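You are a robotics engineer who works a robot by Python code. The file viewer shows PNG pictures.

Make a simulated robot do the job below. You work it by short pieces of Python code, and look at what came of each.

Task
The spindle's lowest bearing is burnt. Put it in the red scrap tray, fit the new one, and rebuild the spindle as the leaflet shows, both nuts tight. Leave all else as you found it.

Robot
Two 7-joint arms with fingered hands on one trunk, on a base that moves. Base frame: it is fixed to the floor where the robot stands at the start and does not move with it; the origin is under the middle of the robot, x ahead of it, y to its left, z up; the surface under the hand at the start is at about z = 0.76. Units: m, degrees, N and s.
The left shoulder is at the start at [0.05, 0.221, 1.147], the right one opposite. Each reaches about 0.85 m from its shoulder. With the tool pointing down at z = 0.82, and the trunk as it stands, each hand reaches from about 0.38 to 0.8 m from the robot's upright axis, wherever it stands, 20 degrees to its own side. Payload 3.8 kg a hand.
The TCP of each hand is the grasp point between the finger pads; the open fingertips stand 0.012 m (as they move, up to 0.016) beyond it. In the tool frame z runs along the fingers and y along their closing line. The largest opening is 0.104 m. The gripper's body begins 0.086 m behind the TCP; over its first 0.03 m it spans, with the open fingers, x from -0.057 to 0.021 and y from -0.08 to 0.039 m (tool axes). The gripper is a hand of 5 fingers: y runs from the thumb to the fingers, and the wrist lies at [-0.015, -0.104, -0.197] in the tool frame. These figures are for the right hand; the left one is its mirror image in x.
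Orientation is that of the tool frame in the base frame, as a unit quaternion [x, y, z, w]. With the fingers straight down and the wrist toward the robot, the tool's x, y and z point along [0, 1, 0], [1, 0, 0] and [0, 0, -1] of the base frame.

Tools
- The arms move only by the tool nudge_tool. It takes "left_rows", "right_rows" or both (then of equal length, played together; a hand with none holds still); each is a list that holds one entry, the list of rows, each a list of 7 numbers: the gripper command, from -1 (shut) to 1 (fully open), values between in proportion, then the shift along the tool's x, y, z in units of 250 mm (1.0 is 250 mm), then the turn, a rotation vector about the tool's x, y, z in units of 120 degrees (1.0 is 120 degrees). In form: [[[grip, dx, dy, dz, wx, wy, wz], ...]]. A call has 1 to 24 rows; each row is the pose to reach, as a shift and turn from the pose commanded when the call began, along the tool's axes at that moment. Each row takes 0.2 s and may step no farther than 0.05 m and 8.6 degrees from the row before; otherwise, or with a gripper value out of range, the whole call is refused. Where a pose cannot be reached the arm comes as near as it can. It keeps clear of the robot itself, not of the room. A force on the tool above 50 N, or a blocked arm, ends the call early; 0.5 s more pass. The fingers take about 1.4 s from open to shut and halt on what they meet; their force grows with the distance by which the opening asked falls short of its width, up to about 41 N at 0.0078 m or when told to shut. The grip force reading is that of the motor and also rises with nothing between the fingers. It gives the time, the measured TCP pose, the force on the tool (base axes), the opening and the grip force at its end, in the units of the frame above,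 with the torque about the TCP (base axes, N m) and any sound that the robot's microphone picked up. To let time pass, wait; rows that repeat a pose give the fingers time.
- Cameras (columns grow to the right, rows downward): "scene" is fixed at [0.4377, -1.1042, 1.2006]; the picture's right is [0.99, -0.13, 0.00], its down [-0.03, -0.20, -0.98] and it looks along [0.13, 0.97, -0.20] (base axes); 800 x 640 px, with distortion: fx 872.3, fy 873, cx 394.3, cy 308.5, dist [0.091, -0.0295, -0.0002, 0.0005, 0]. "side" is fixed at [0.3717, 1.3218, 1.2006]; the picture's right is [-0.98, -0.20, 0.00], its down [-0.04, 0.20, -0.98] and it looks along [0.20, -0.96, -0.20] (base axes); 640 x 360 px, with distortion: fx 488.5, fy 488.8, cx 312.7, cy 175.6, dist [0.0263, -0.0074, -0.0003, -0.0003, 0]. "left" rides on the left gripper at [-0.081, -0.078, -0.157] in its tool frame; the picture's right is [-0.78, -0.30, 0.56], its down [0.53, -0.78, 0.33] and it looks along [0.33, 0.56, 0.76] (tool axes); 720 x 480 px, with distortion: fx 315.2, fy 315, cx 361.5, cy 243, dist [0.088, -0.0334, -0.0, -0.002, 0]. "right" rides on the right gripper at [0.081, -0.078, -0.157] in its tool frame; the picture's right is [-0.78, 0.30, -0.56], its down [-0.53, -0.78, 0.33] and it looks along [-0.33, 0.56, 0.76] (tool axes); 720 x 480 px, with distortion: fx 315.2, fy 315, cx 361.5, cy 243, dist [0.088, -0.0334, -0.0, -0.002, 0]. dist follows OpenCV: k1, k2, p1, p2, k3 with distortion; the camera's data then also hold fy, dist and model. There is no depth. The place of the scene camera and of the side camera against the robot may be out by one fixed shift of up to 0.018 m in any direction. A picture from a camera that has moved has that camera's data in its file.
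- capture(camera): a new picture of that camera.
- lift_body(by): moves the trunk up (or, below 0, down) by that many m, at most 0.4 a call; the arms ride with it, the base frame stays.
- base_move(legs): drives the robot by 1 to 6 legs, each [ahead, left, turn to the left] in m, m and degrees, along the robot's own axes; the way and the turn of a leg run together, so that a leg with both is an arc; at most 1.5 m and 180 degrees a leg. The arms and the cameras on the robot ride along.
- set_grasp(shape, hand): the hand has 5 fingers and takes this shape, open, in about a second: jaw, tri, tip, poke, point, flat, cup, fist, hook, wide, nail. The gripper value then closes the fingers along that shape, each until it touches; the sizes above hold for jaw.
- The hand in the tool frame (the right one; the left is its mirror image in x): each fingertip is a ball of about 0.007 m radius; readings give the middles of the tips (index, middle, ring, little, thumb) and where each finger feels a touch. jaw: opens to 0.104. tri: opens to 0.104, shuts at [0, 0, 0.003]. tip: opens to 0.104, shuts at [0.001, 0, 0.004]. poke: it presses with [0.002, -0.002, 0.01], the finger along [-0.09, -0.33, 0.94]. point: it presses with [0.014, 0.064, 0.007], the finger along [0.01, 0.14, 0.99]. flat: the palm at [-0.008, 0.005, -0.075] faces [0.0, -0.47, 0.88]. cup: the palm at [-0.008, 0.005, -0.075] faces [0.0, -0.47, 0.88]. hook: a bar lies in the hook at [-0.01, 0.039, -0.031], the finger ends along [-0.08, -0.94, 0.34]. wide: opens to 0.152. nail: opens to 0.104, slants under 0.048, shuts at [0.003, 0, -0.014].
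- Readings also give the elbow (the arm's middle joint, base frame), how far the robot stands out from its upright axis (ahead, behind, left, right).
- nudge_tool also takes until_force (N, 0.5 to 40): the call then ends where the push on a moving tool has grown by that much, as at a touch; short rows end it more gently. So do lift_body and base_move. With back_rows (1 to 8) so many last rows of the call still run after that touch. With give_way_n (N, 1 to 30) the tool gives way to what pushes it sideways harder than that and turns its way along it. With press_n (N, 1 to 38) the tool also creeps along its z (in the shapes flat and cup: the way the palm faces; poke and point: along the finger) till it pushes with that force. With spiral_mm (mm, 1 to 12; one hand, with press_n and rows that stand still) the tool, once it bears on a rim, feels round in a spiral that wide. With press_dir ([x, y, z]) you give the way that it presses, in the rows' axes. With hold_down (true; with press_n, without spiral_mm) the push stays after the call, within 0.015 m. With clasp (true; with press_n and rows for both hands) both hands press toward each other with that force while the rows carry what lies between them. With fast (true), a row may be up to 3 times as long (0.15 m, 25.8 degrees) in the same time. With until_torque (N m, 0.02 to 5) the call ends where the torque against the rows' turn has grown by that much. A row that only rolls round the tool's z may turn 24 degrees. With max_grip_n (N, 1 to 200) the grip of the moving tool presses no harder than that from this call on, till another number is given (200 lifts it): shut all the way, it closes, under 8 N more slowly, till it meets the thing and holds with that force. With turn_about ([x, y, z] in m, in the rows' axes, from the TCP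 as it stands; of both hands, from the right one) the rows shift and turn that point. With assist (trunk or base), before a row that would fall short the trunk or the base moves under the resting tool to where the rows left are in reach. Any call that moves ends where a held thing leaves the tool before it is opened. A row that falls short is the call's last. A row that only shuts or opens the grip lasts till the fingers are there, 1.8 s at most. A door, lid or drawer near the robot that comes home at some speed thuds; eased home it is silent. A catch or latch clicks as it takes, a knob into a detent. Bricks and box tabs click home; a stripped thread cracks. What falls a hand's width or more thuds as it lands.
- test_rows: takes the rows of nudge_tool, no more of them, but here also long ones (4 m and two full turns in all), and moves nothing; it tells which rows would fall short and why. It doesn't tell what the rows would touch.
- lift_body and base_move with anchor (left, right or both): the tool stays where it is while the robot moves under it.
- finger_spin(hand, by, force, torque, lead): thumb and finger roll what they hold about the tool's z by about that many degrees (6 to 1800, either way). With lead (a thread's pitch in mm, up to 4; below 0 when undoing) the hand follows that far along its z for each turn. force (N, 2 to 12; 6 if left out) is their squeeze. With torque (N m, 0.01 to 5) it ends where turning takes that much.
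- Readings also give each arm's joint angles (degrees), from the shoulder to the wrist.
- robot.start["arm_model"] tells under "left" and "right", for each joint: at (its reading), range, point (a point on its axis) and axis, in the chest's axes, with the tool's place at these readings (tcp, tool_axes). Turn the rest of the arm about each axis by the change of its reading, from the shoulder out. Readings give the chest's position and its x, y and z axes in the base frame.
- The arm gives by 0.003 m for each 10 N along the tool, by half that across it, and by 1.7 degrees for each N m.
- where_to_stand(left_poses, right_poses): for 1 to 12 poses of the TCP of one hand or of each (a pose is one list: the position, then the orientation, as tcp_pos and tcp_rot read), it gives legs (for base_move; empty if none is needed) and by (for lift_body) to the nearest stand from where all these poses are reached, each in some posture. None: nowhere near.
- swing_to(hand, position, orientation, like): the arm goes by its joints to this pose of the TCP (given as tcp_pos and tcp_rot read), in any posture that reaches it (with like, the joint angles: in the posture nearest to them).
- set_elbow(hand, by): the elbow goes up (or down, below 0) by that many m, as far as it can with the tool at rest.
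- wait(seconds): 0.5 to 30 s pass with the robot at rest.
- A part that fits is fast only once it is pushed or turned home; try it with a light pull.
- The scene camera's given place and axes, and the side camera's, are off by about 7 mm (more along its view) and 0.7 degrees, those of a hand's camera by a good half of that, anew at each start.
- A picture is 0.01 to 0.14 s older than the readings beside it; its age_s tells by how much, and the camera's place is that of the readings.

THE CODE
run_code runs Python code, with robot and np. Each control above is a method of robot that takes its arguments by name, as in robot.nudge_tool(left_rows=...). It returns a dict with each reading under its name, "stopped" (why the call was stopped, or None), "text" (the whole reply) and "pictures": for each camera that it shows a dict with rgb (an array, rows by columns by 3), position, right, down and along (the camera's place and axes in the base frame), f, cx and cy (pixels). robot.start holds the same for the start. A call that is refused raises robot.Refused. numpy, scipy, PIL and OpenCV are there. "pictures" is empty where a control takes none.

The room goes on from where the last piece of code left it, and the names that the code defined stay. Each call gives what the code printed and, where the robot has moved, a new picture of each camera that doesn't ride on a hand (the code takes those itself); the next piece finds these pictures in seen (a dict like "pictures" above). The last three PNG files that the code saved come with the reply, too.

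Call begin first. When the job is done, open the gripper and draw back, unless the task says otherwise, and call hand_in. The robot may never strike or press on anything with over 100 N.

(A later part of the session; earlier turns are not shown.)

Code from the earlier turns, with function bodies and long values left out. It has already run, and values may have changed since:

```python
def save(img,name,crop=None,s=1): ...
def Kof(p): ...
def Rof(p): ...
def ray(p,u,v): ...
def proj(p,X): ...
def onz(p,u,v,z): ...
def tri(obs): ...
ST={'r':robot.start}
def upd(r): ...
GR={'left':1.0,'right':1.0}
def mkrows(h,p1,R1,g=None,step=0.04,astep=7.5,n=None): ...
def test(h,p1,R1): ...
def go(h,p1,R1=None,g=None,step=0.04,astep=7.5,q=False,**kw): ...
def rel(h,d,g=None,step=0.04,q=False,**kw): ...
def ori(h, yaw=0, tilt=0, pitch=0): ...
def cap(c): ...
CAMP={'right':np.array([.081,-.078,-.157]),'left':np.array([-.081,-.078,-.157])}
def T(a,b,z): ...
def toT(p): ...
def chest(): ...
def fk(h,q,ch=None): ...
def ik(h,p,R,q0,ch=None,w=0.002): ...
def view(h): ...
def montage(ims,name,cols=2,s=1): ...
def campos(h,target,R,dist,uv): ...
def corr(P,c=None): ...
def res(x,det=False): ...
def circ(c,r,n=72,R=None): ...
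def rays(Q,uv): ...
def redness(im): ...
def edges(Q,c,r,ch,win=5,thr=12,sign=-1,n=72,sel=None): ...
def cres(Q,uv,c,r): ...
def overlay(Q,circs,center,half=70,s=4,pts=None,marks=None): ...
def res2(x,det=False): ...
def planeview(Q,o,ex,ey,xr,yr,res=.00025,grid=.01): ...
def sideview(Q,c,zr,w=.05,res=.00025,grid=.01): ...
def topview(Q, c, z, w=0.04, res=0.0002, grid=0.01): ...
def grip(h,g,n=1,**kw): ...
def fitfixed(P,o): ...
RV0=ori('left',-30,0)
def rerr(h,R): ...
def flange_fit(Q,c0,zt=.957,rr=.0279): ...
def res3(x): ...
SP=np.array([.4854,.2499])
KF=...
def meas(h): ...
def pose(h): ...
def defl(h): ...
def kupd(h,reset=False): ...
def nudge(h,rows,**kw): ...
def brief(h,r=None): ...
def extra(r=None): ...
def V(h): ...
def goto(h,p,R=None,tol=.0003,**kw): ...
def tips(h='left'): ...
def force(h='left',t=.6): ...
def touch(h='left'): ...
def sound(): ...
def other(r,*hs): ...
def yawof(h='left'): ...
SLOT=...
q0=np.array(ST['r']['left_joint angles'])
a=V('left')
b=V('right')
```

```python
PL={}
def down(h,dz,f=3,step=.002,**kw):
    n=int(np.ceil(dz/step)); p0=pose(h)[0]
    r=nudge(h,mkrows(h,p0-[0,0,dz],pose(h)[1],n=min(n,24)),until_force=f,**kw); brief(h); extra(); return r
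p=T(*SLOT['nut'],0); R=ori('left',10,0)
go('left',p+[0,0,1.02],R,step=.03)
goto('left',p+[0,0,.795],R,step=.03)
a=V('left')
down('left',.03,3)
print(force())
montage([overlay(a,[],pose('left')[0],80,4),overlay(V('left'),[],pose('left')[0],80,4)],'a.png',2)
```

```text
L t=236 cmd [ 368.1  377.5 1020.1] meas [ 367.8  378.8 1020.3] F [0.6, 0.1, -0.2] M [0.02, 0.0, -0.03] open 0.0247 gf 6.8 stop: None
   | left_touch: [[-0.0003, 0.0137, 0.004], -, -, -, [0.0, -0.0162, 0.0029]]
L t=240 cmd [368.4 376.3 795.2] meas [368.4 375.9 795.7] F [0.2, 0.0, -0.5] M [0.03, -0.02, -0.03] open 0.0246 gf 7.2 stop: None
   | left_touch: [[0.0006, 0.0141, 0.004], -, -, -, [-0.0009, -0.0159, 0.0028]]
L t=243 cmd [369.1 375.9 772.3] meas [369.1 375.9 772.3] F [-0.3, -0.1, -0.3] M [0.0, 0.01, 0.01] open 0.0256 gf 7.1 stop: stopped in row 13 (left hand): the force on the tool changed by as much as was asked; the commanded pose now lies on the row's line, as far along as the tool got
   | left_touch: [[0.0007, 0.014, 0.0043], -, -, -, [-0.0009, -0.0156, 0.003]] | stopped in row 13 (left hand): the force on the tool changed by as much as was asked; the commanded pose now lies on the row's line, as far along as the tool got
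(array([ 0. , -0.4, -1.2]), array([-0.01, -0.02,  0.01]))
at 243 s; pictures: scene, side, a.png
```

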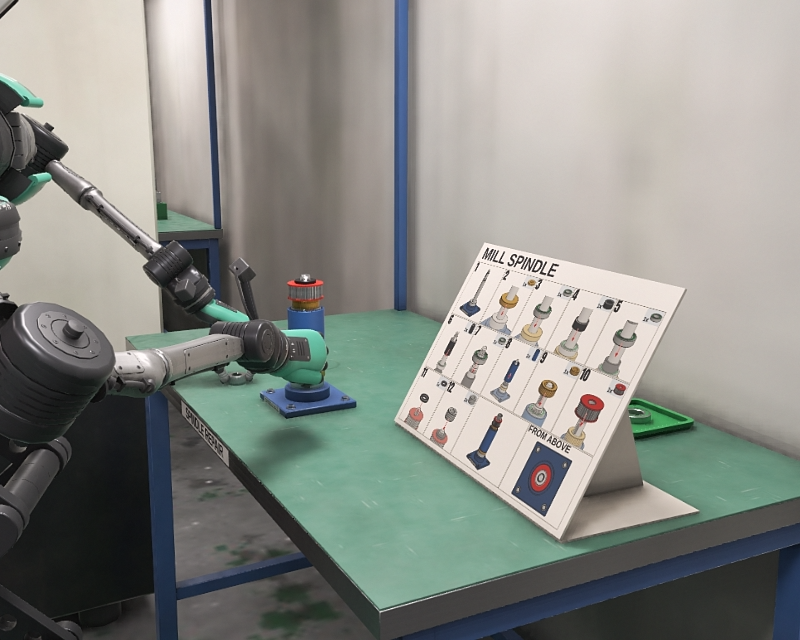

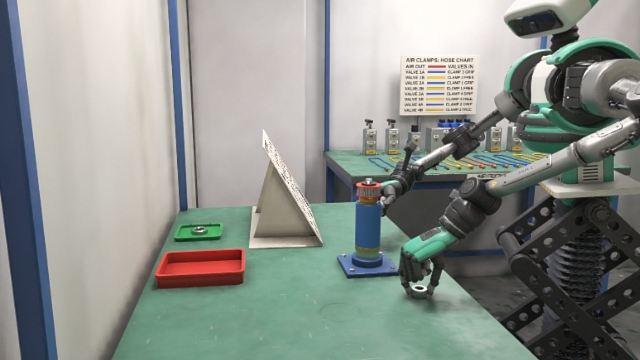

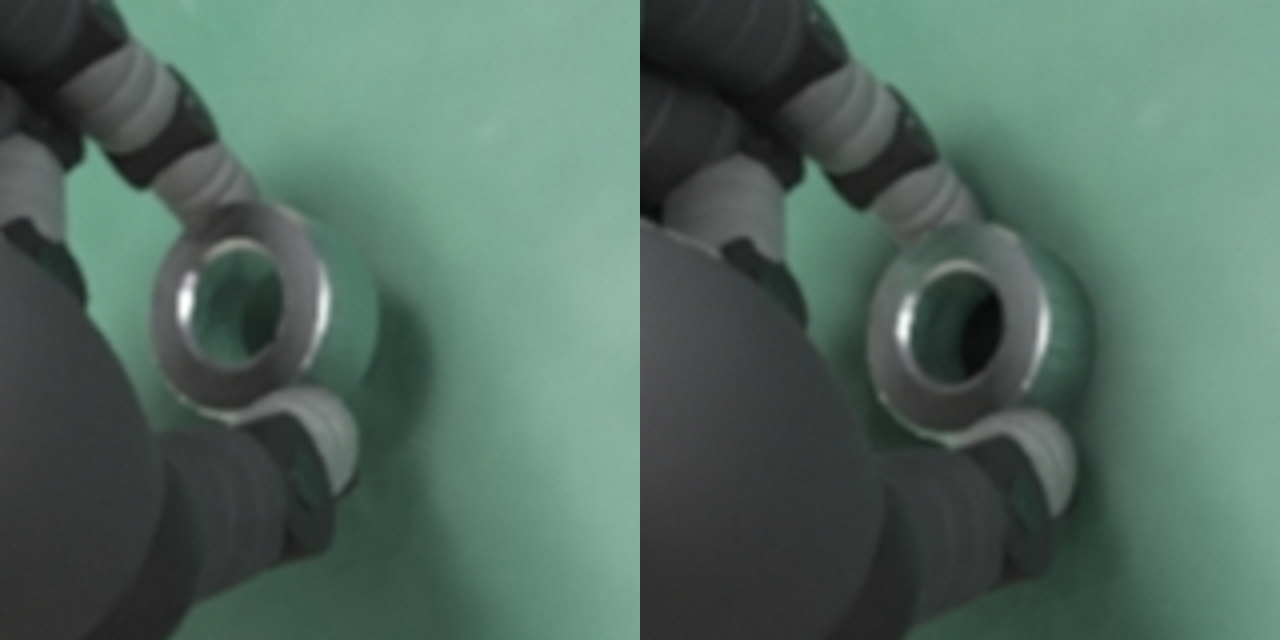

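```python
PL['nut']=pose('left')
grip('left',-0.05,1)
rel('left',[0,0,.05],step=.02)
NUTV=V('left')
go('left',pose('left')[0]*[1,1,0]+[0,0,1.02],None,q=True)
other(robot.set_grasp(shape='nail',hand='left')); GR['left']=1
grip('left',-0.18,2); print(ST['r']['left_opening'],ST['r']['left_fingertips'])
mid=np.array(ST['r']['left_fingertips'])[[0,4]].mean(0); mid[1]=-.0003; mid[0]=-.0015; print(mid)
RW=ori('left',-20,0)
pw=np.array([*SP,.957+.007+.006])-RW.apply(mid)
go('left',pw*[1,1,0]+[0,0,1.02],RW,q=True)
goto('left',pw+[0,0,.02],RW,step=.02)
goto('left',pw,RW,step=.01)
b=V('right');a=V('left')
montage([sideview(b,SP,(.93,1.01),.04,.000125,.005),overlay(a,[],[*SP,.96],80,4)],'a.png',2)
```

```text
L t=246 cmd [369.5 376.5 823.2] meas [369.8 377.1 824. ] F [0.0, 0.6, 0.3] M [0.01, 0.0, 0.02] open 0.0493 gf 0.2 stop: None
0.0433 [[-0.0012, 0.0286, -0.0143], [0.0088, -0.0044, -0.0469], [0.0251, -0.0073, -0.0553], [0.0354, -0.0084, -0.0609], [-0.0009, -0.029, -0.0157]]
[-0.0015 -0.0003 -0.015 ]
L t=254 cmd [486.2 251.2 975. ] meas [485.8 251.9 976.8] F [-0.5, -0.4, 0.3] M [-0.01, 0.01, 0.01] open 0.0438 gf 0.0 stop: None
L t=256 cmd [486.2 251.3 955. ] meas [486.3 252.1 954.7] F [-0.4, 0.9, -0.1] M [0.01, 0.03, 0.02] open 0.0438 gf 0.0 stop: None
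at 257 s; pictures: scene, side, a.png
```

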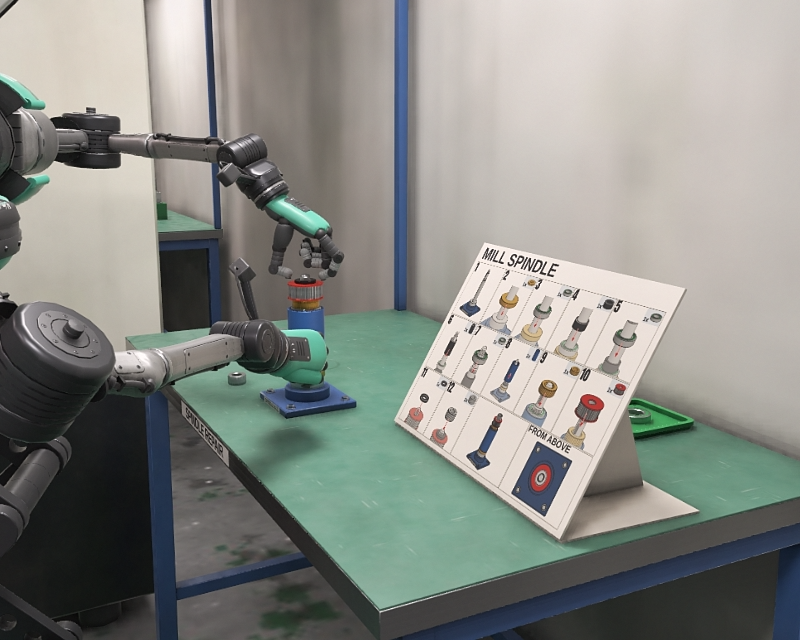

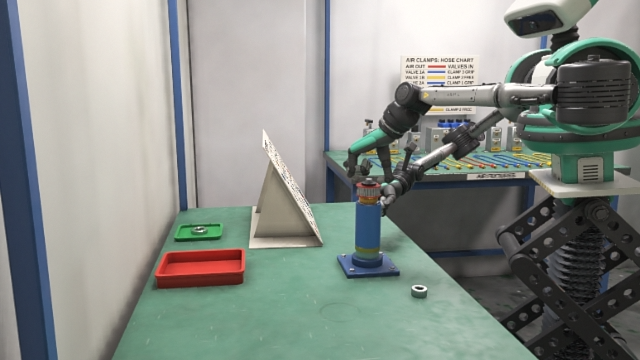

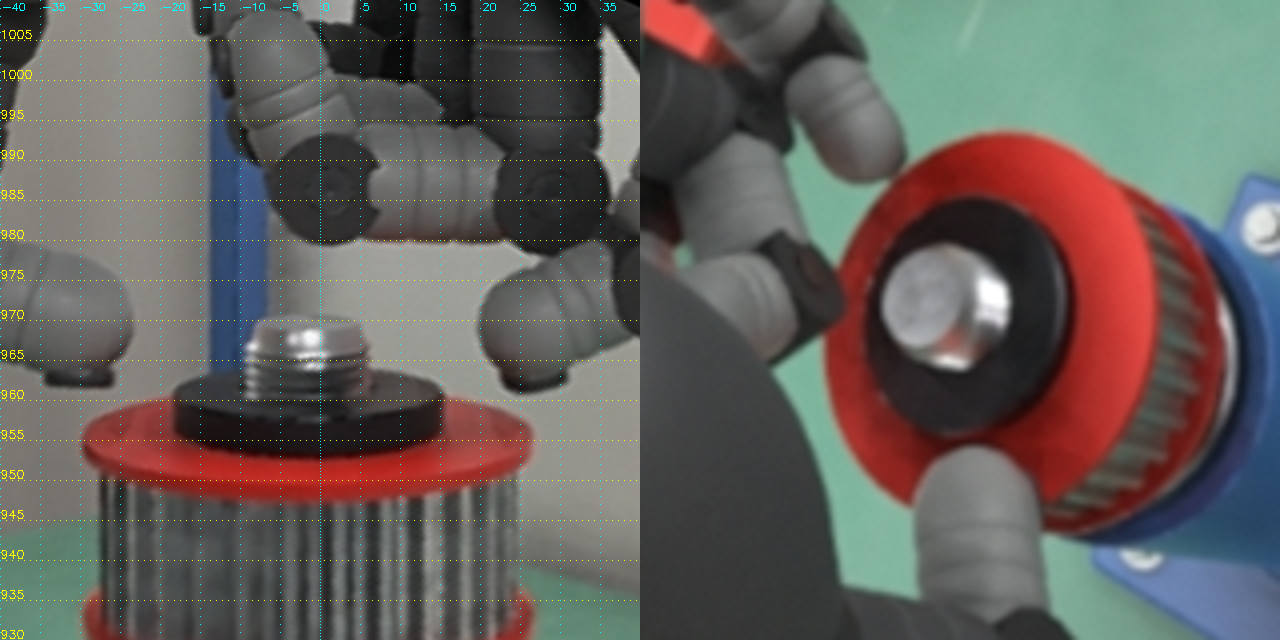

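```python
grip('left',-0.27,2); print(ST['r']['left_opening'],ST['r']['left_fingertips'])
down('left',.010,2,step=.001)
nudge('left',[[-0.27,0,0,0,0,0,0]]*3,press_n=3); brief('left'); extra()
b0=V('right')
nudge('left',[[-1,0,0,0,0,0,0]]*3,press_n=3,max_grip_n=5); brief('left'); extra()
b1=V('right')
rel('left',[0,0,.005],step=.002)
b=V('right');a=V('left')
montage([sideview(x,SP,(.93,1.01),.04,.000125,.005) for x in (b0,b1,b)]+[overlay(a,[],[*SP,.96],80,4)],'a.png',2)
```

```text
0.0386 [[-0.0016, 0.0266, -0.0146], [0.0088, -0.0044, -0.0469], [0.0251, -0.0073, -0.0553], [0.0364, -0.0076, -0.062], [-0.0008, -0.0263, -0.0147]]
L t=260 cmd [486.8 251.7 949.5] meas [486.8 251.7 949.5] F [-0.2, 1.1, 0.9] M [0.01, 0.01, 0.04] open 0.0338 gf 5.2 stop: stopped in row 7 (left hand): the force on the tool changed by as much as was asked; the commanded pose now lies on the row's line, as far along as the tool got
   | left_touch: [[-0.0018, 0.0164, -0.0124], -, -, -, [-0.0019, -0.0166, -0.0119]] | stopped in row 7 (left hand): the force on the tool changed by as much as was asked; the commanded pose now lies on the row's line, as far along as the tool got
L t=261 cmd [486.4 251.5 950. ] meas [486.4 251.5 950. ] F [0.3, 0.2, 1.8] M [-0.03, -0.06, 0.02] open 0.0364 gf 0.9 stop: None
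   | left_mean force: [-0.19, -0.13, 2.06] | left_touch: [[-0.0045, 0.021, -0.0071], -, -, -, -] | right_mean force: [0.0, -0.13, -0.06]
L t=262 cmd [486.4 251.5 949.1] meas [486.3 251.6 950. ] F [-0.5, 0.5, 3.0] M [0.02, -0.02, -0.01] open 0.0295 gf 4.7 stop: None
   | left_mean force: [0.15, 0.16, 3.27] | left_touch: [[-0.0017, 0.0177, -0.0099], -, -, -, [-0.0012, -0.0159, -0.0111]] | right_mean force: [0.39, 0.03, 0.24]
L t=263 cmd [486.2 251.3 953.3] meas [486.1 251.1 952.5] F [0.5, 1.4, 0.4] M [0.01, -0.04, 0.0] open 0.0276 gf 5.0 stop: None
   | left_touch: [[0.0012, 0.0163, -0.0082], -, -, -, [-0.0002, -0.0169, -0.0082]]
at 263 s; pictures: scene, side, a.png
```

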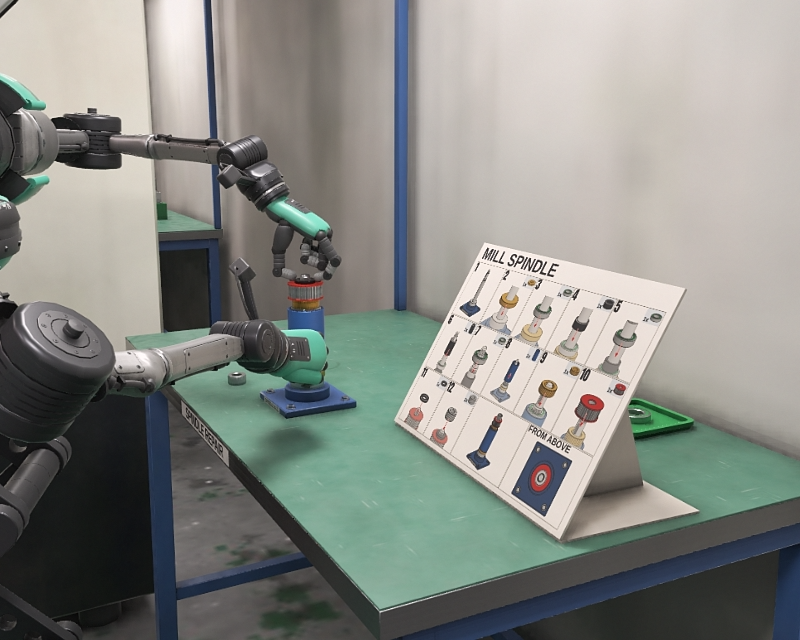

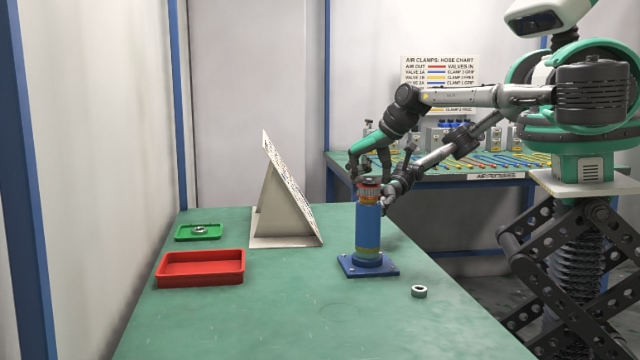

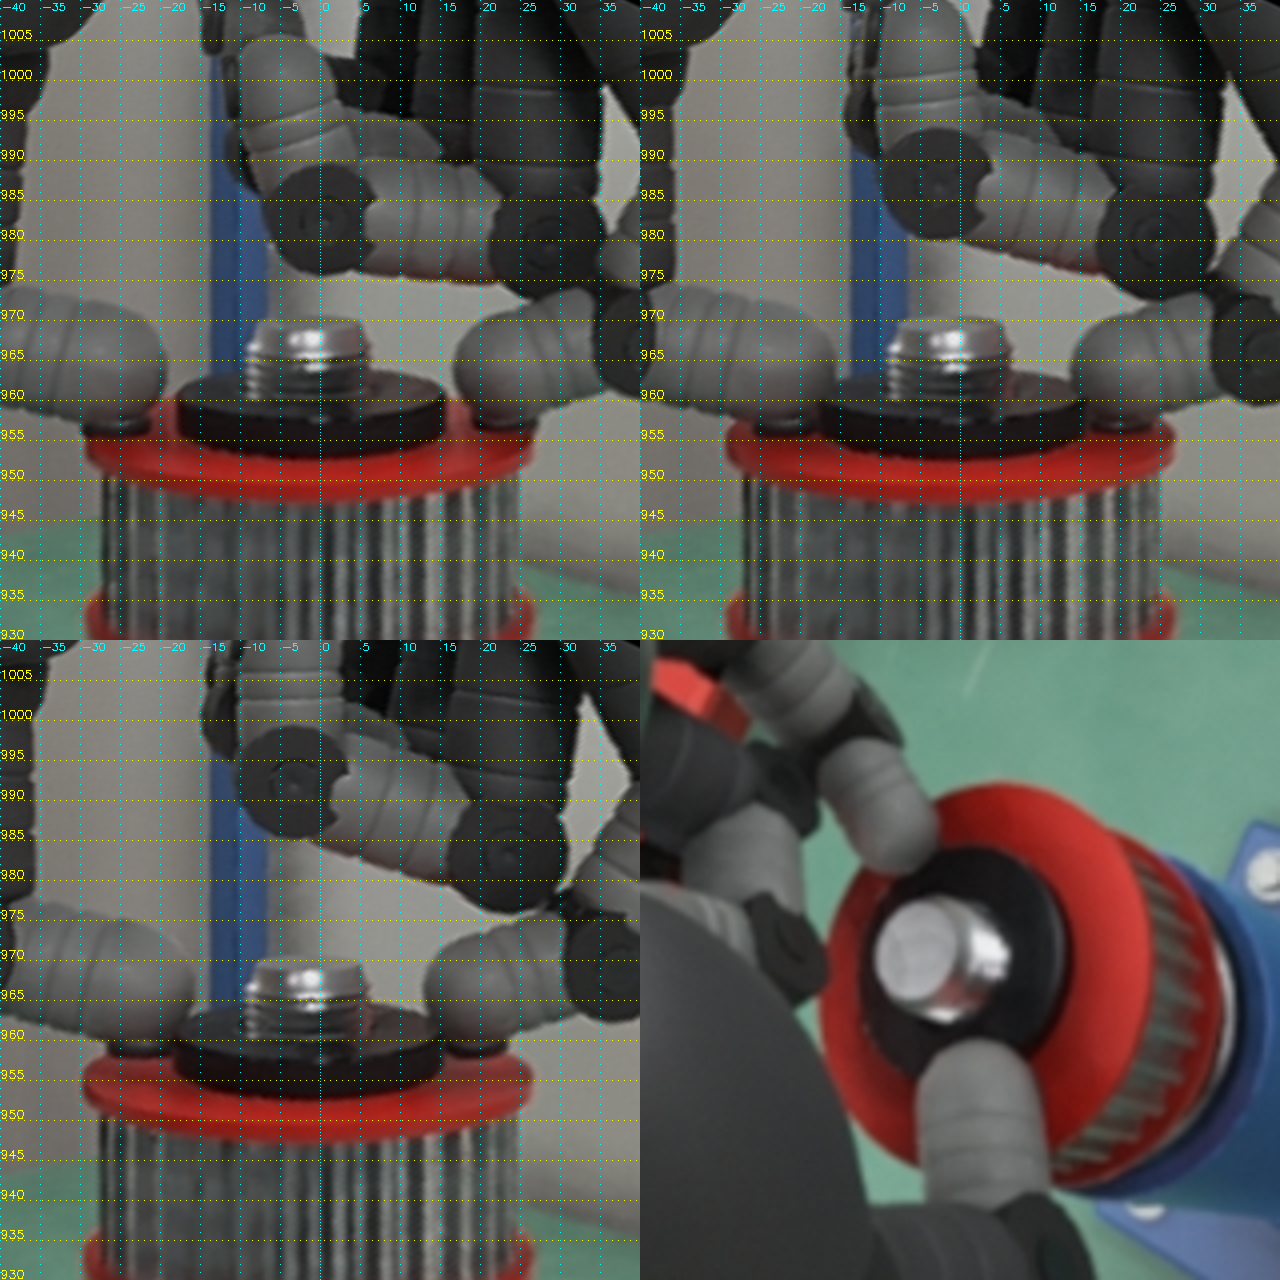

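```python
rel('left',[0,0,.004],step=.002)
b=V('right');a=V('left')
montage([sideview(b,SP,(.93,1.01),.04,.000125,.005),overlay(a,[],[*SP,.96],80,4)],'a.png',2)
```

```text
L t=264 cmd [486.5 251.2 957.4] meas [487.  250.9 957.7] F [-0.5, -0.7, -0.5] M [-0.04, 0.04, 0.0] open 0.0276 gf 4.2 stop: None
   | left_touch: [[0.0011, 0.0159, -0.0078], -, -, -, [-0.0001, -0.0166, -0.0072]]
at 264 s; pictures: scene, side, a.png
```

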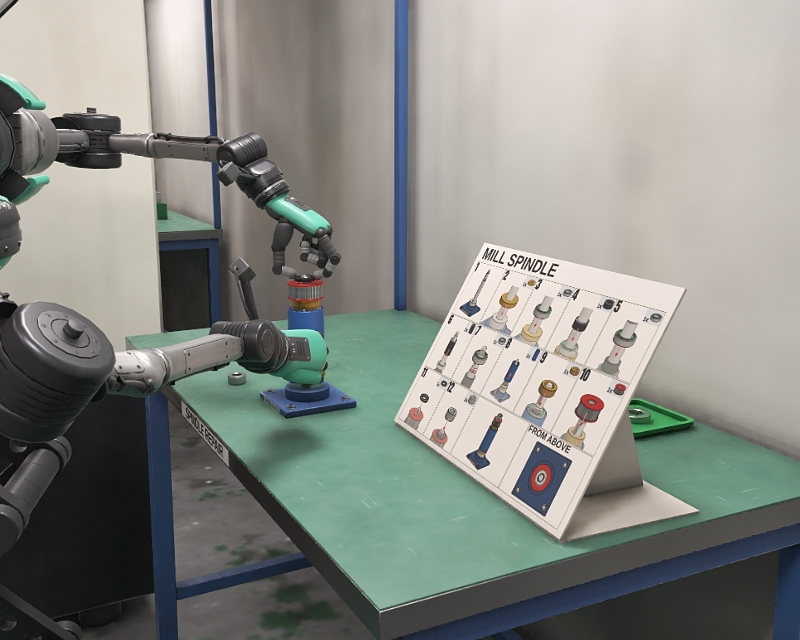

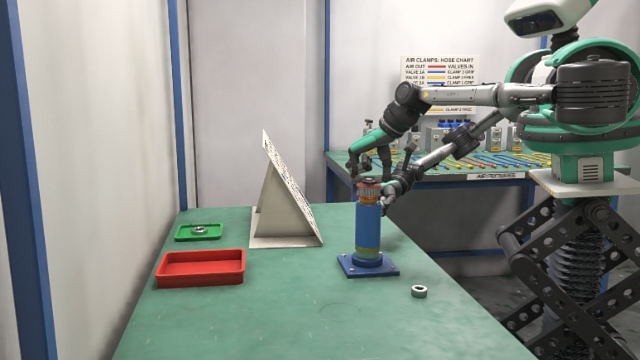

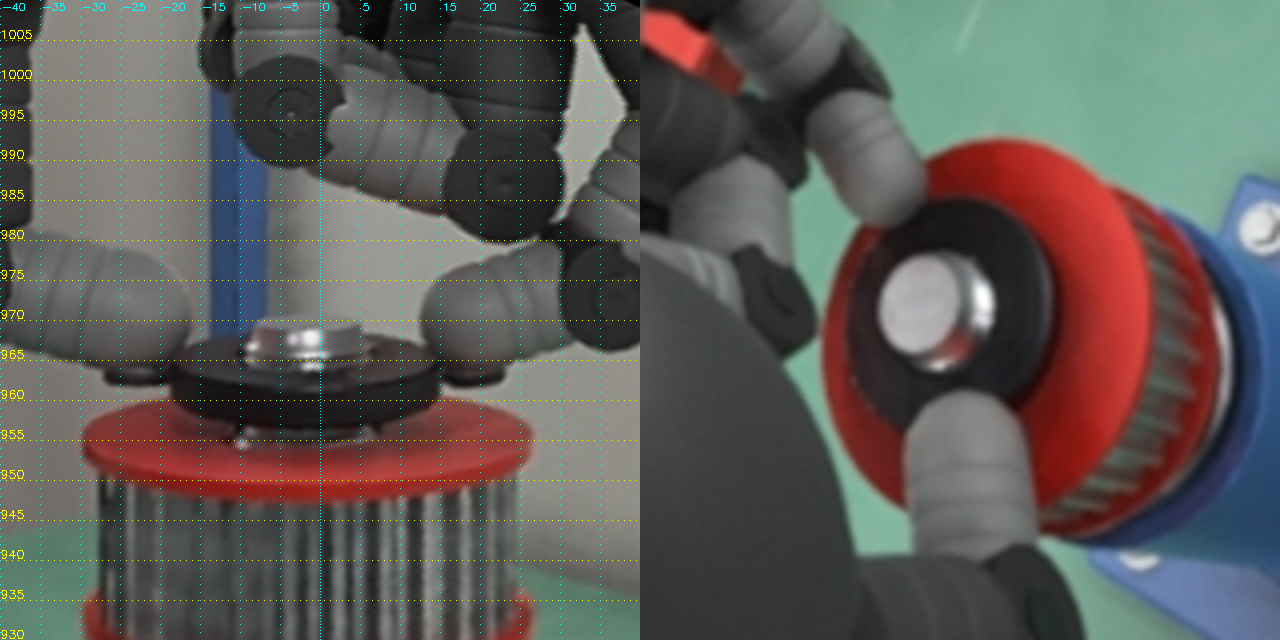

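```python
rel('left',[0,0,.016],step=.004)
b0=V('right')
force(t=2); brief('left'); extra()
b=V('right');a=V('left')
montage([sideview(b0,SP,(.95,1.01),.04,.000125,None),sideview(b,SP,(.95,1.01),.04,.000125,.005),overlay(a,[],[*SP,.975],80,4)],'a.png',2)
```

```text
L t=265 cmd [486.3 250.6 973.3] meas [485.8 249.  972.8] F [-0.2, 0.8, -0.7] M [-0.01, 0.01, -0.02] open 0.0276 gf 4.9 stop: None
   | left_touch: [[0.0016, 0.0156, -0.0086], -, -, -, [0.0004, -0.0172, -0.0072]]
L t=267 cmd [486.3 250.6 973.3] meas [485.9 249.  972.6] F [0.2, 0.7, -0.5] M [0.01, -0.03, -0.01] open 0.0276 gf 4.8 stop: None
   | left_mean force: [-0.12, 0.05, -0.25] | left_touch: [[0.0017, 0.0158, -0.0083], -, -, -, [-0.0001, -0.0174, -0.0072]] | right_mean force: [-0.01, -0.01, -0.06]
at 267 s; pictures: scene, side, a.png
```

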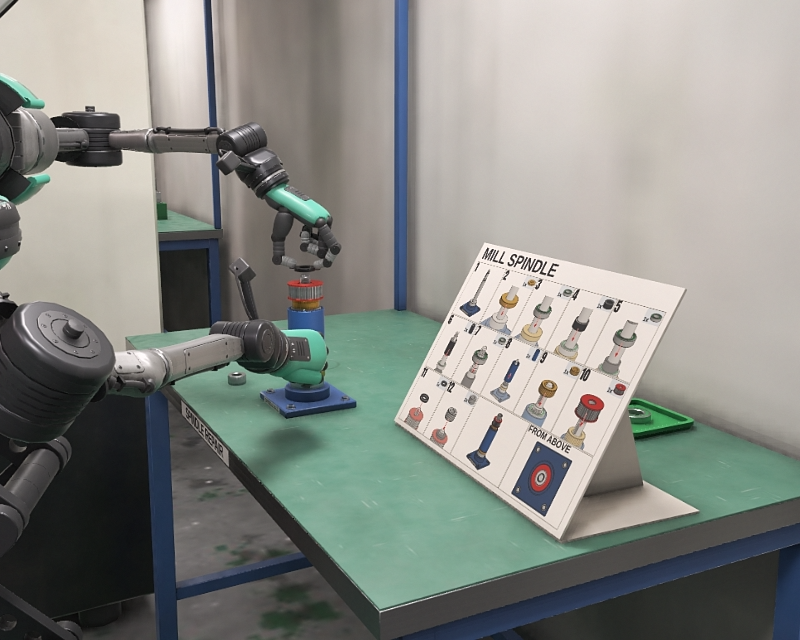

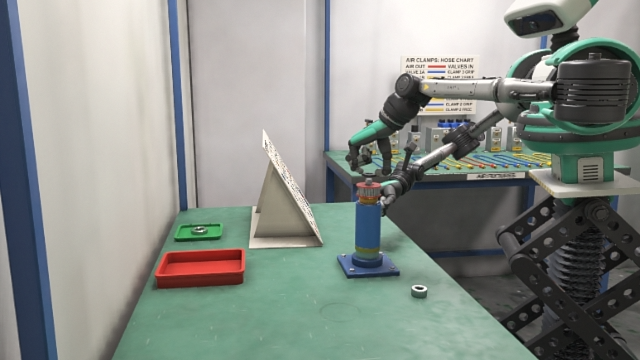

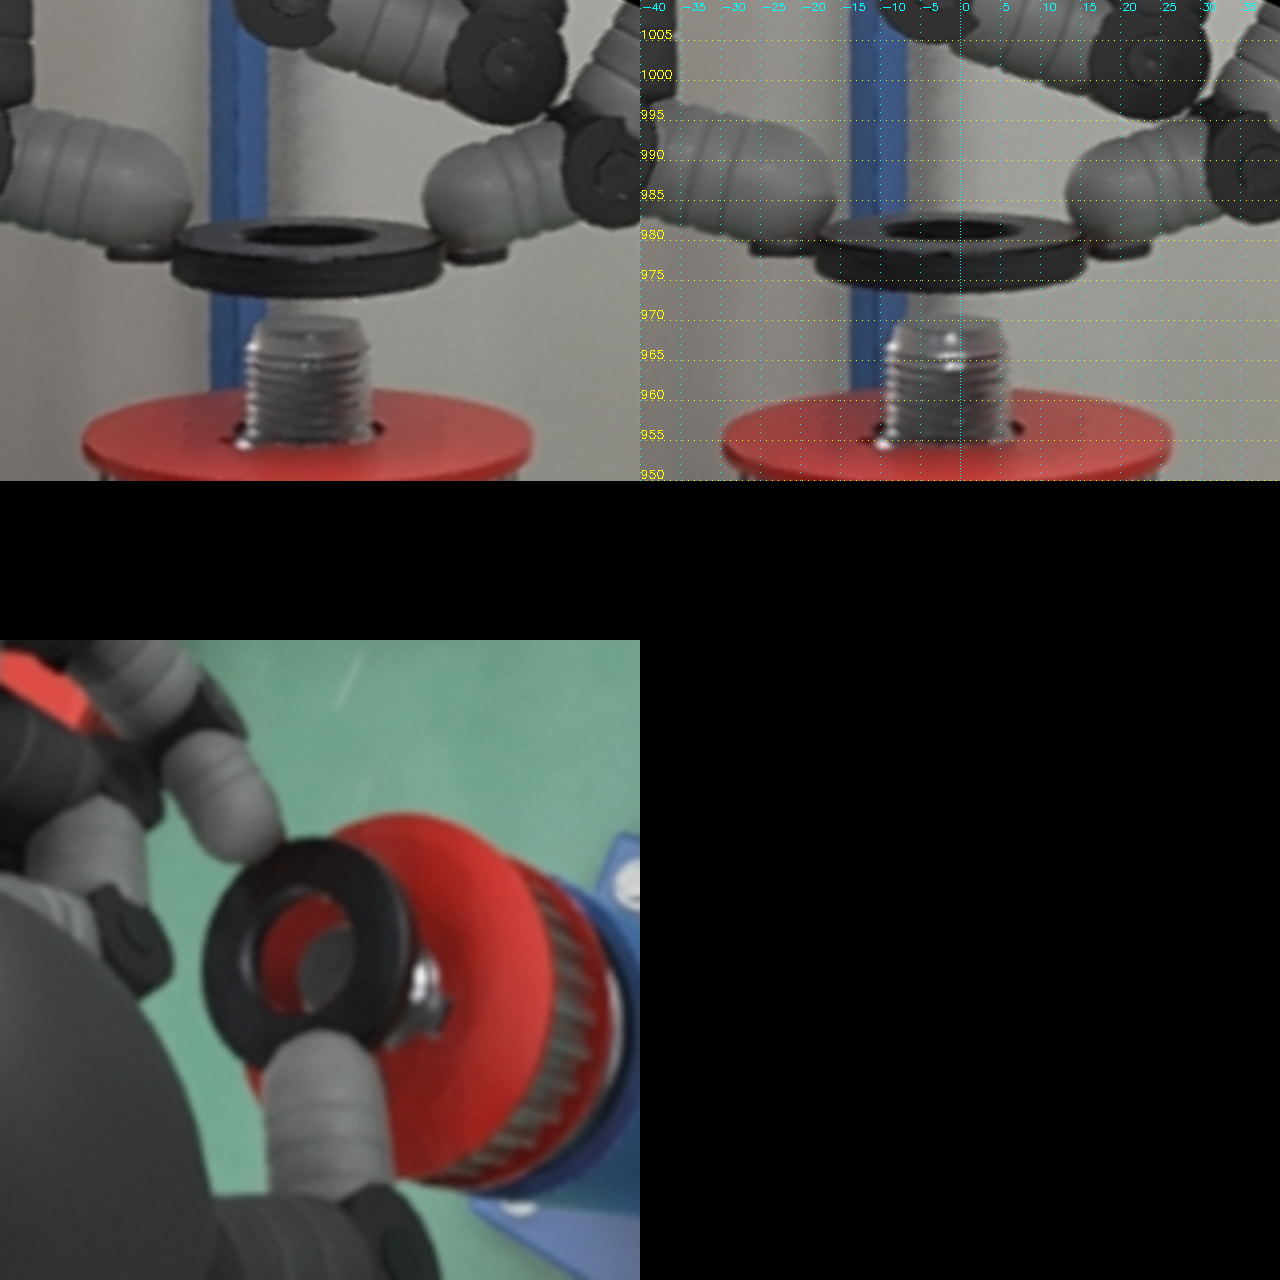

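```python
rel('left',[0,0,.012],step=.006,q=True)
R=ori('left',0,0); p=T(*SLOT['washer'],0)
go('left',[.44,.33,.985],ori('left',-15,0),step=.012,q=True)
go('left',p+[0,0,.80],R,step=.014,astep=3)
goto('left',p+[0,0,.772],R,step=.008)
a=V('left')
down('left',.022,2,step=.001)
montage([overlay(a,[],pose('left')[0],80,4),overlay(V('left'),[],pose('left')[0],80,4)],'a.png',2)
```

```text
L t=275 cmd [329.9 479.7 799.8] meas [329.  479.7 799.5] F [-0.4, 0.7, 0.0] M [-0.01, -0.01, 0.0] open 0.027 gf 4.6 stop: None
   | left_touch: [[0.0007, 0.0162, -0.0078], -, -, -, [0.0002, -0.0169, -0.0072]]
L t=276 cmd [330.7 479.7 772. ] meas [330.5 479.6 772.1] F [-0.4, 0.4, 0.5] M [-0.01, 0.0, -0.01] open 0.027 gf 4.8 stop: None
   | left_touch: [[0.0013, 0.0156, -0.008], -, -, -, [0.0009, -0.0168, -0.0063]]
L t=281 cmd [331.5 479.4 755.7] meas [331.5 479.4 755.7] F [-0.9, -0.1, 1.6] M [0.01, -0.01, 0.0] open 0.0271 gf 5.3 stop: stopped in row 20 (left hand): the force on the tool changed by as much as was asked; the commanded pose now lies on the row's line, as far along as the tool got
   | left_touch: [[-0.001, 0.0158, -0.0081], -, -, -, [-0.0011, -0.0175, -0.0072]] | stopped in row 20 (left hand): the force on the tool changed by as much as was asked; the commanded pose now lies on the row's line, as far along as the tool got
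at 281 s; pictures: scene, side, a.png
```

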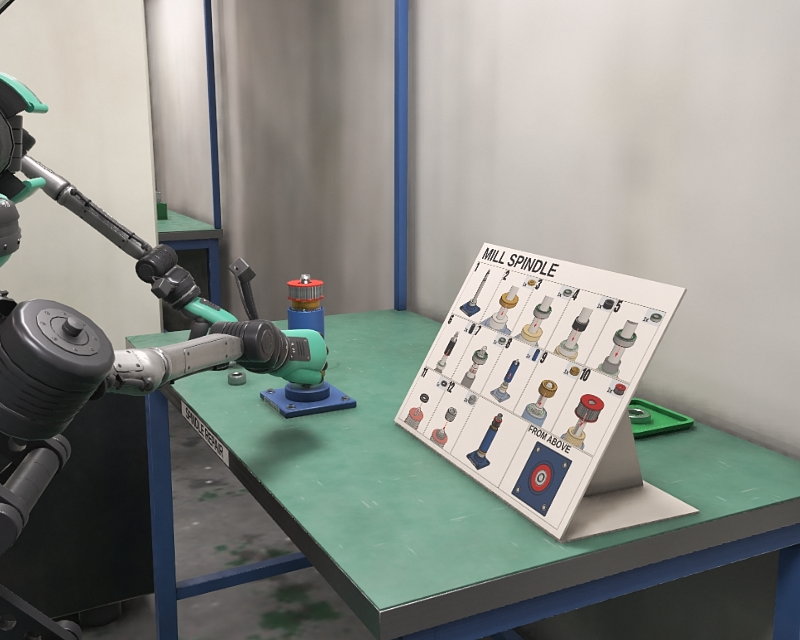

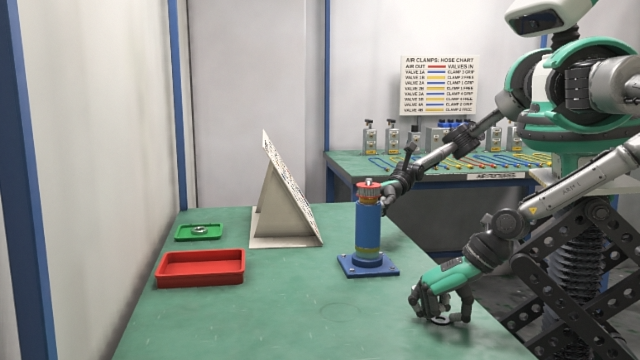

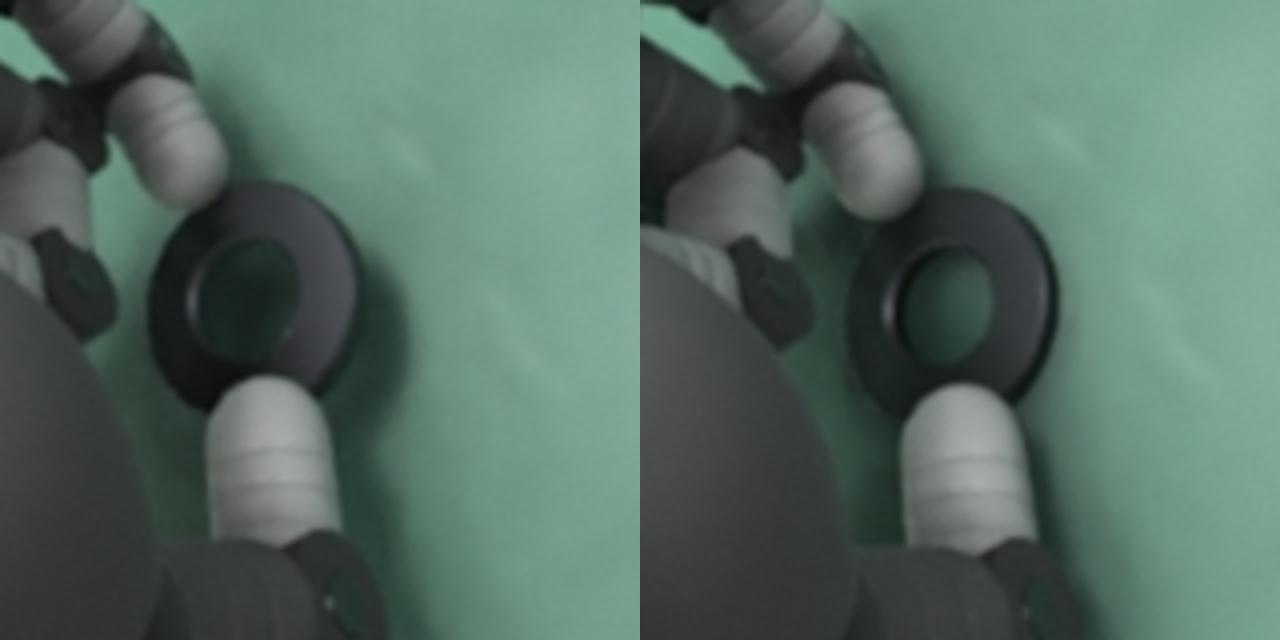

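```python
PL['washer']=pose('left')
grip('left',-0.2,1)
rel('left',[0,0,.05],step=.015)
WV=V('left')
go('left',pose('left')[0]*[1,1,0]+[0,0,1.02],None,q=True)
other(robot.set_grasp(shape='tri',hand='left')); GR['left']=1
RP=ori('left',-10,0)
pp=campos('left',[*SP,.957],RP,.2,(560,300)); print(pp, pp+RP.apply(CAMP['left']))
goto('left',pp,RP)
a=V('left'); KV=a
montage([topview(a,SP,.957,.03,.0001,.005),topview(WV,PL['washer'][0],.7645,.03,.0001,.005),a['rgb']],'a.png',2)
```

```text
L t=284 cmd [331.2 479.2 804.8] meas [331.  478.5 803.4] F [1.2, 0.0, -0.3] M [-0.01, -0.02, 0.0] open 0.0414 gf 0.1 stop: None
[0.538  0.331  0.9957] [0.4471 0.2648 1.1527]
L t=290 cmd [538.4 331.  995.8] meas [539.3 330.9 996. ] F [-0.3, 0.2, 0.2] M [0.0, 0.01, -0.03] open 0.0991 gf 0.1 stop: None
at 290 s; pictures: scene, side, a.png
```

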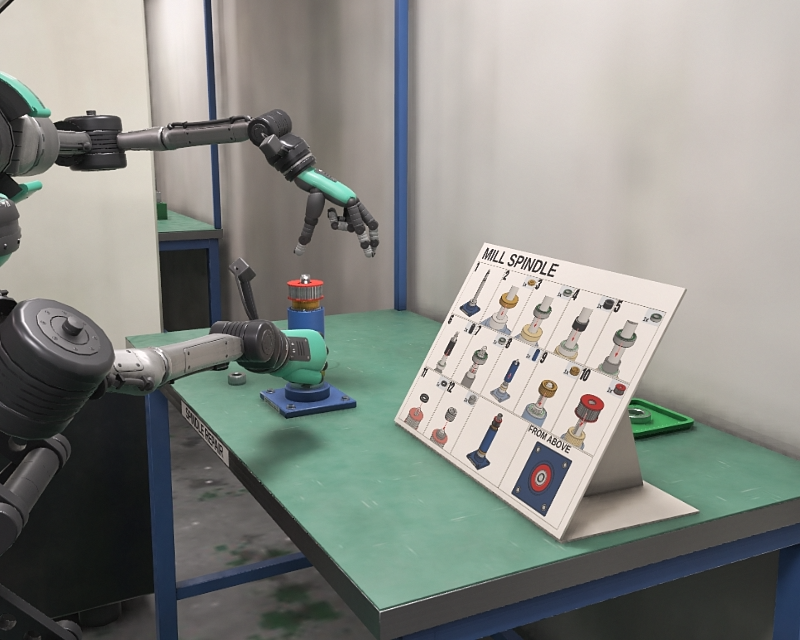

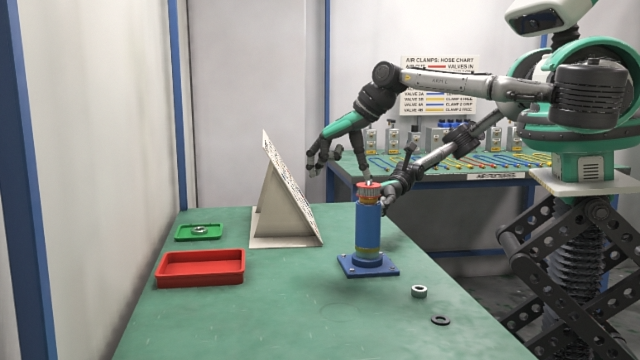

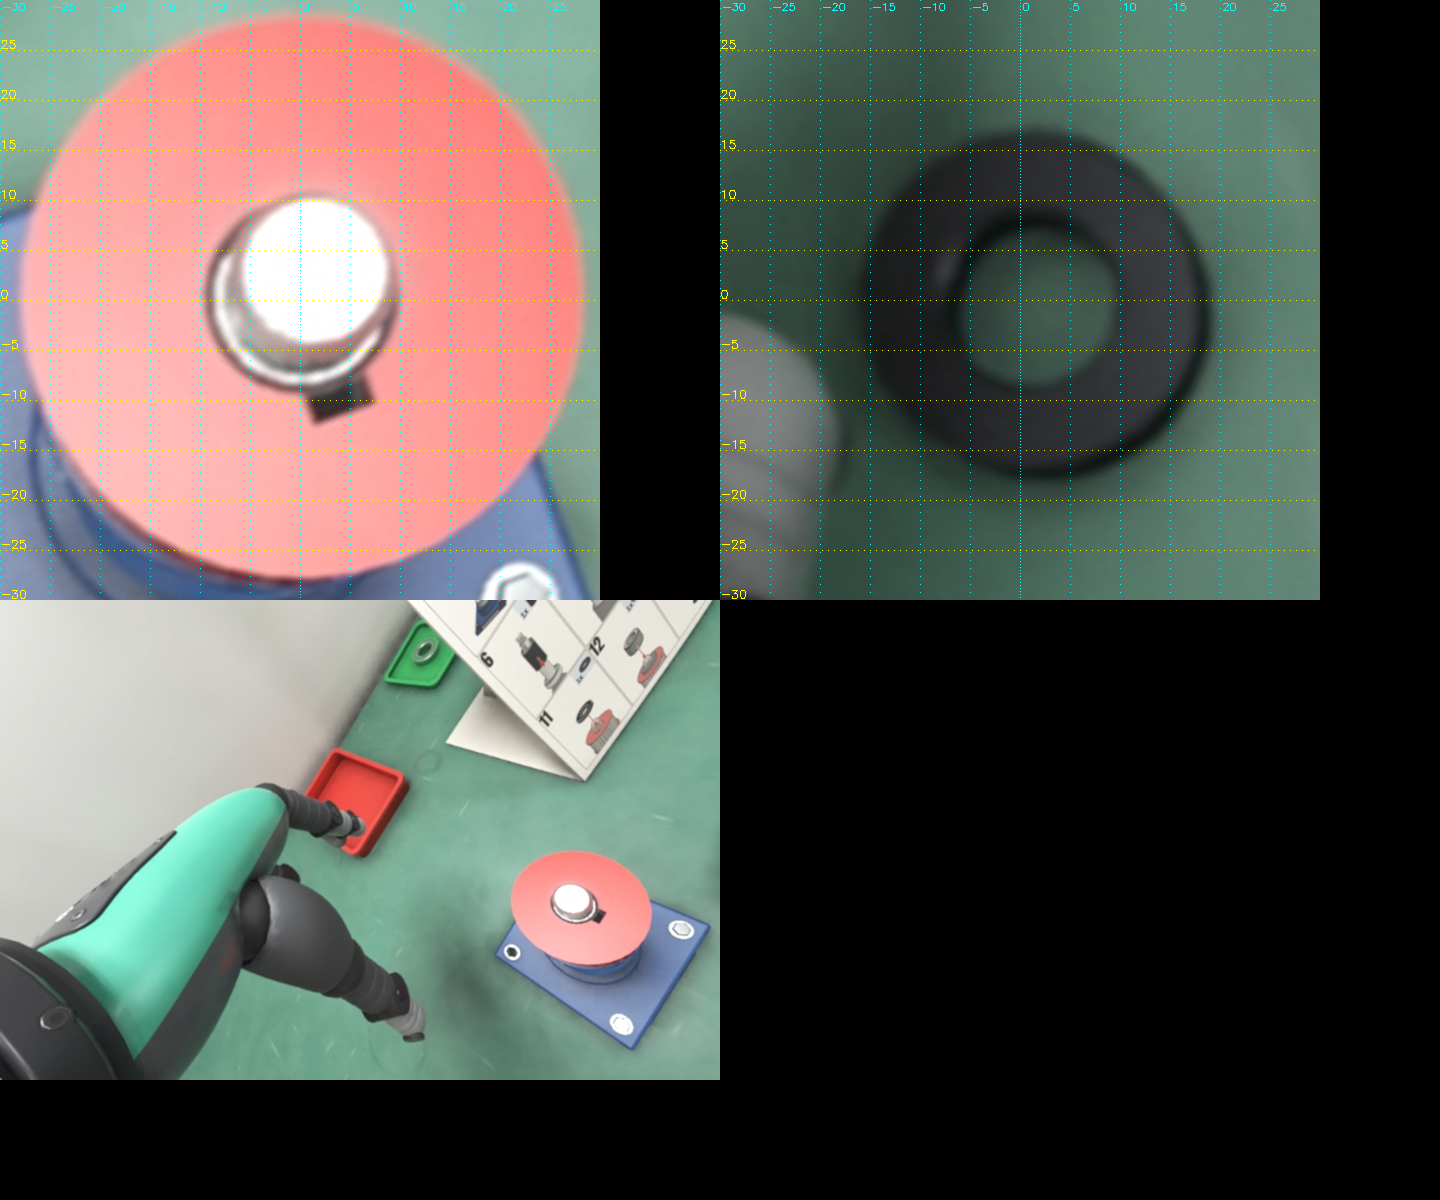

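```python
def gv(w): return w/.052-1
def vmove(h,z,xy=None,R=None,step=.004,f=6,**kw):
    p0,R_=pose(h); p1=np.array([*(p0[:2] if xy is None else xy),z]); n=int(min(24,max(1,np.ceil(abs(z-p0[2])/step))))
    r=nudge(h,mkrows(h,p1,R_ if R is None else R,n=n),**({'until_force':f} if f else {}),**kw); brief(h); extra(); return r
def look(z,zr=None,name='a.png',w=.05,half=80):
    b=V('right');a=V('left'); zr=zr or (z-.05,z+.05)
    montage([sideview(b,SP,zr,w,(zr[1]-zr[0])/640,.01),overlay(a,[],pose('left')[0],half,4)],name,2); return a,b
go('left',pose('left')[0]+[0,0,.02],None,g=gv(.076),q=True)
pc=np.array([*SP,0])-RP.apply([0,.0006,0])
go('left',pc+[0,0,1.01],RP,q=True)
goto('left',pc+[0,0,.975],RP,step=.015)
vmove('left',.9475,pc[:2],f=4)
grip('left',-1,2,max_grip_n=12); brief('left'); extra(); print(force())
a,b=look(.95)
```

```text
L t=293 cmd [485.  249.9 975.2] meas [485.5 249.6 976. ] F [0.0, -0.3, -0.2] M [-0.03, -0.02, 0.0] open 0.0751 gf 0.0 stop: None
L t=295 cmd [484.9 250.2 947.6] meas [485.6 250.9 948.1] F [-0.3, 0.7, -0.3] M [-0.01, 0.01, -0.02] open 0.0751 gf 0.1 stop: None
L t=297 cmd [484.9 250.2 947.6] meas [485.5 251.1 947.8] F [-1.2, 0.4, -1.1] M [-0.03, -0.02, 0.02] open 0.0489 gf 12.1 stop: None
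   | left_mean force: [0.13, 0.15, -0.07] | left_touch: [[-0.0077, 0.0279, 0.0044], [0.0051, 0.0269, 0.0041], -, -, [0.0007, -0.0269, 0.0035]] | right_mean force: [-0.21, 0.05, -0.08]
(array([0.6, 0.2, 0.3]), array([ 0.02, -0.01,  0.01]))
at 297 s; pictures: scene, side, a.png
```

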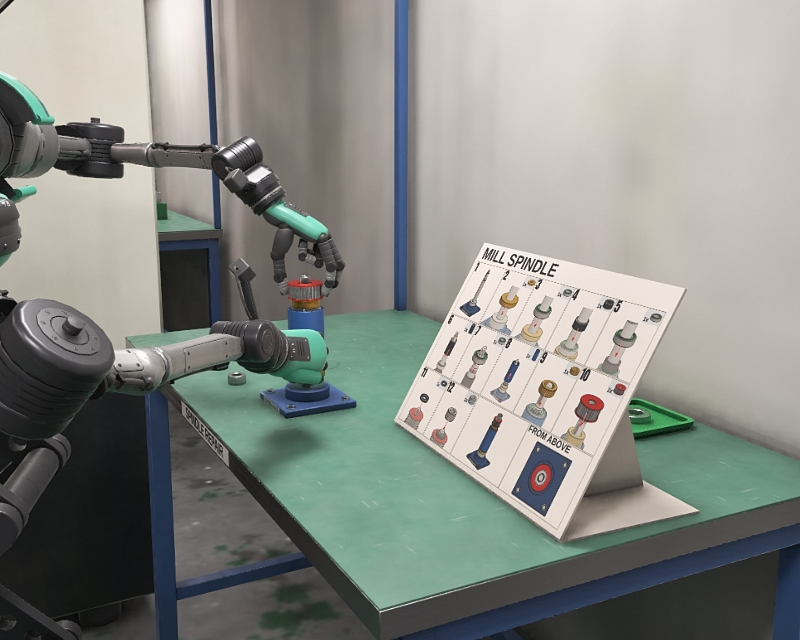

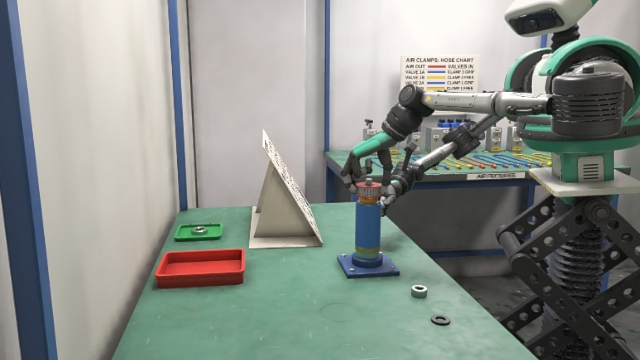

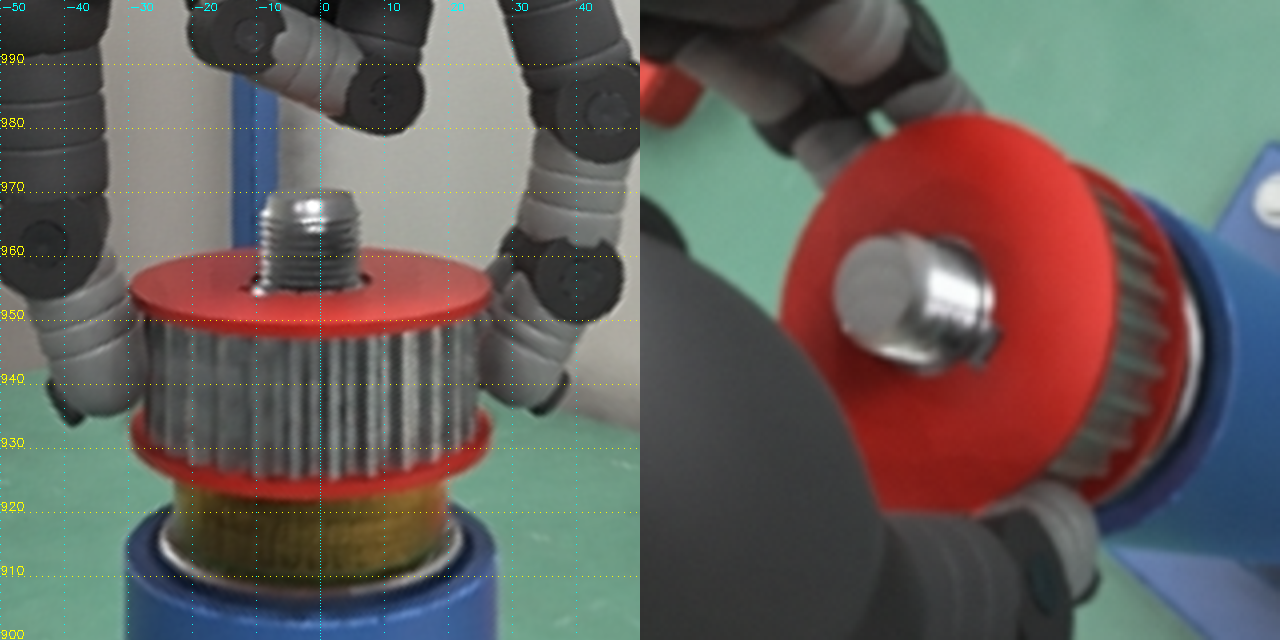

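```python
REF={'pulley_on':(a,b,pose('left'))}
vmove('left',.965,step=.002,f=8)
if not ST['r']['stopped']:
    vmove('left',.999,step=.003,f=8)
print(force(t=1)); extra()
a,b=look(.97); REF['pulley_up']=(a,b,pose('left'))
```

```text
L t=300 cmd [485.3 250.  964.9] meas [487.3 249.5 963.3] F [-0.4, 1.7, -2.2] M [0.0, 0.03, 0.0] open 0.0483 gf 11.9 stop: None
   | left_touch: [[-0.0077, 0.0269, 0.004], [0.0068, 0.0269, 0.0031], -, -, [0.0009, -0.0278, 0.0029]]
L t=302 cmd [485.2 250.1 999.1] meas [484.7 250.4 999.9] F [-0.5, 0.1, -1.6] M [-0.02, -0.02, 0.0] open 0.0483 gf 12.5 stop: None
   | left_touch: [[-0.008, 0.0272, 0.0041], [0.0055, 0.0262, 0.0044], -, -, [-0.0008, -0.027, 0.003]]
(array([ 0.2,  0.5, -1.7]), array([ 0.02, -0.03, -0.01]))
   | left_mean force: [0.12, -0.1, -1.39] | left_touch: [[-0.0075, 0.0274, 0.0034], [0.0063, 0.0264, 0.0038], -, -, [-0.0004, -0.0276, 0.0026]] | right_mean force: [0.15, -0.04, -0.01]
at 304 s; pictures: scene, side, a.png
```

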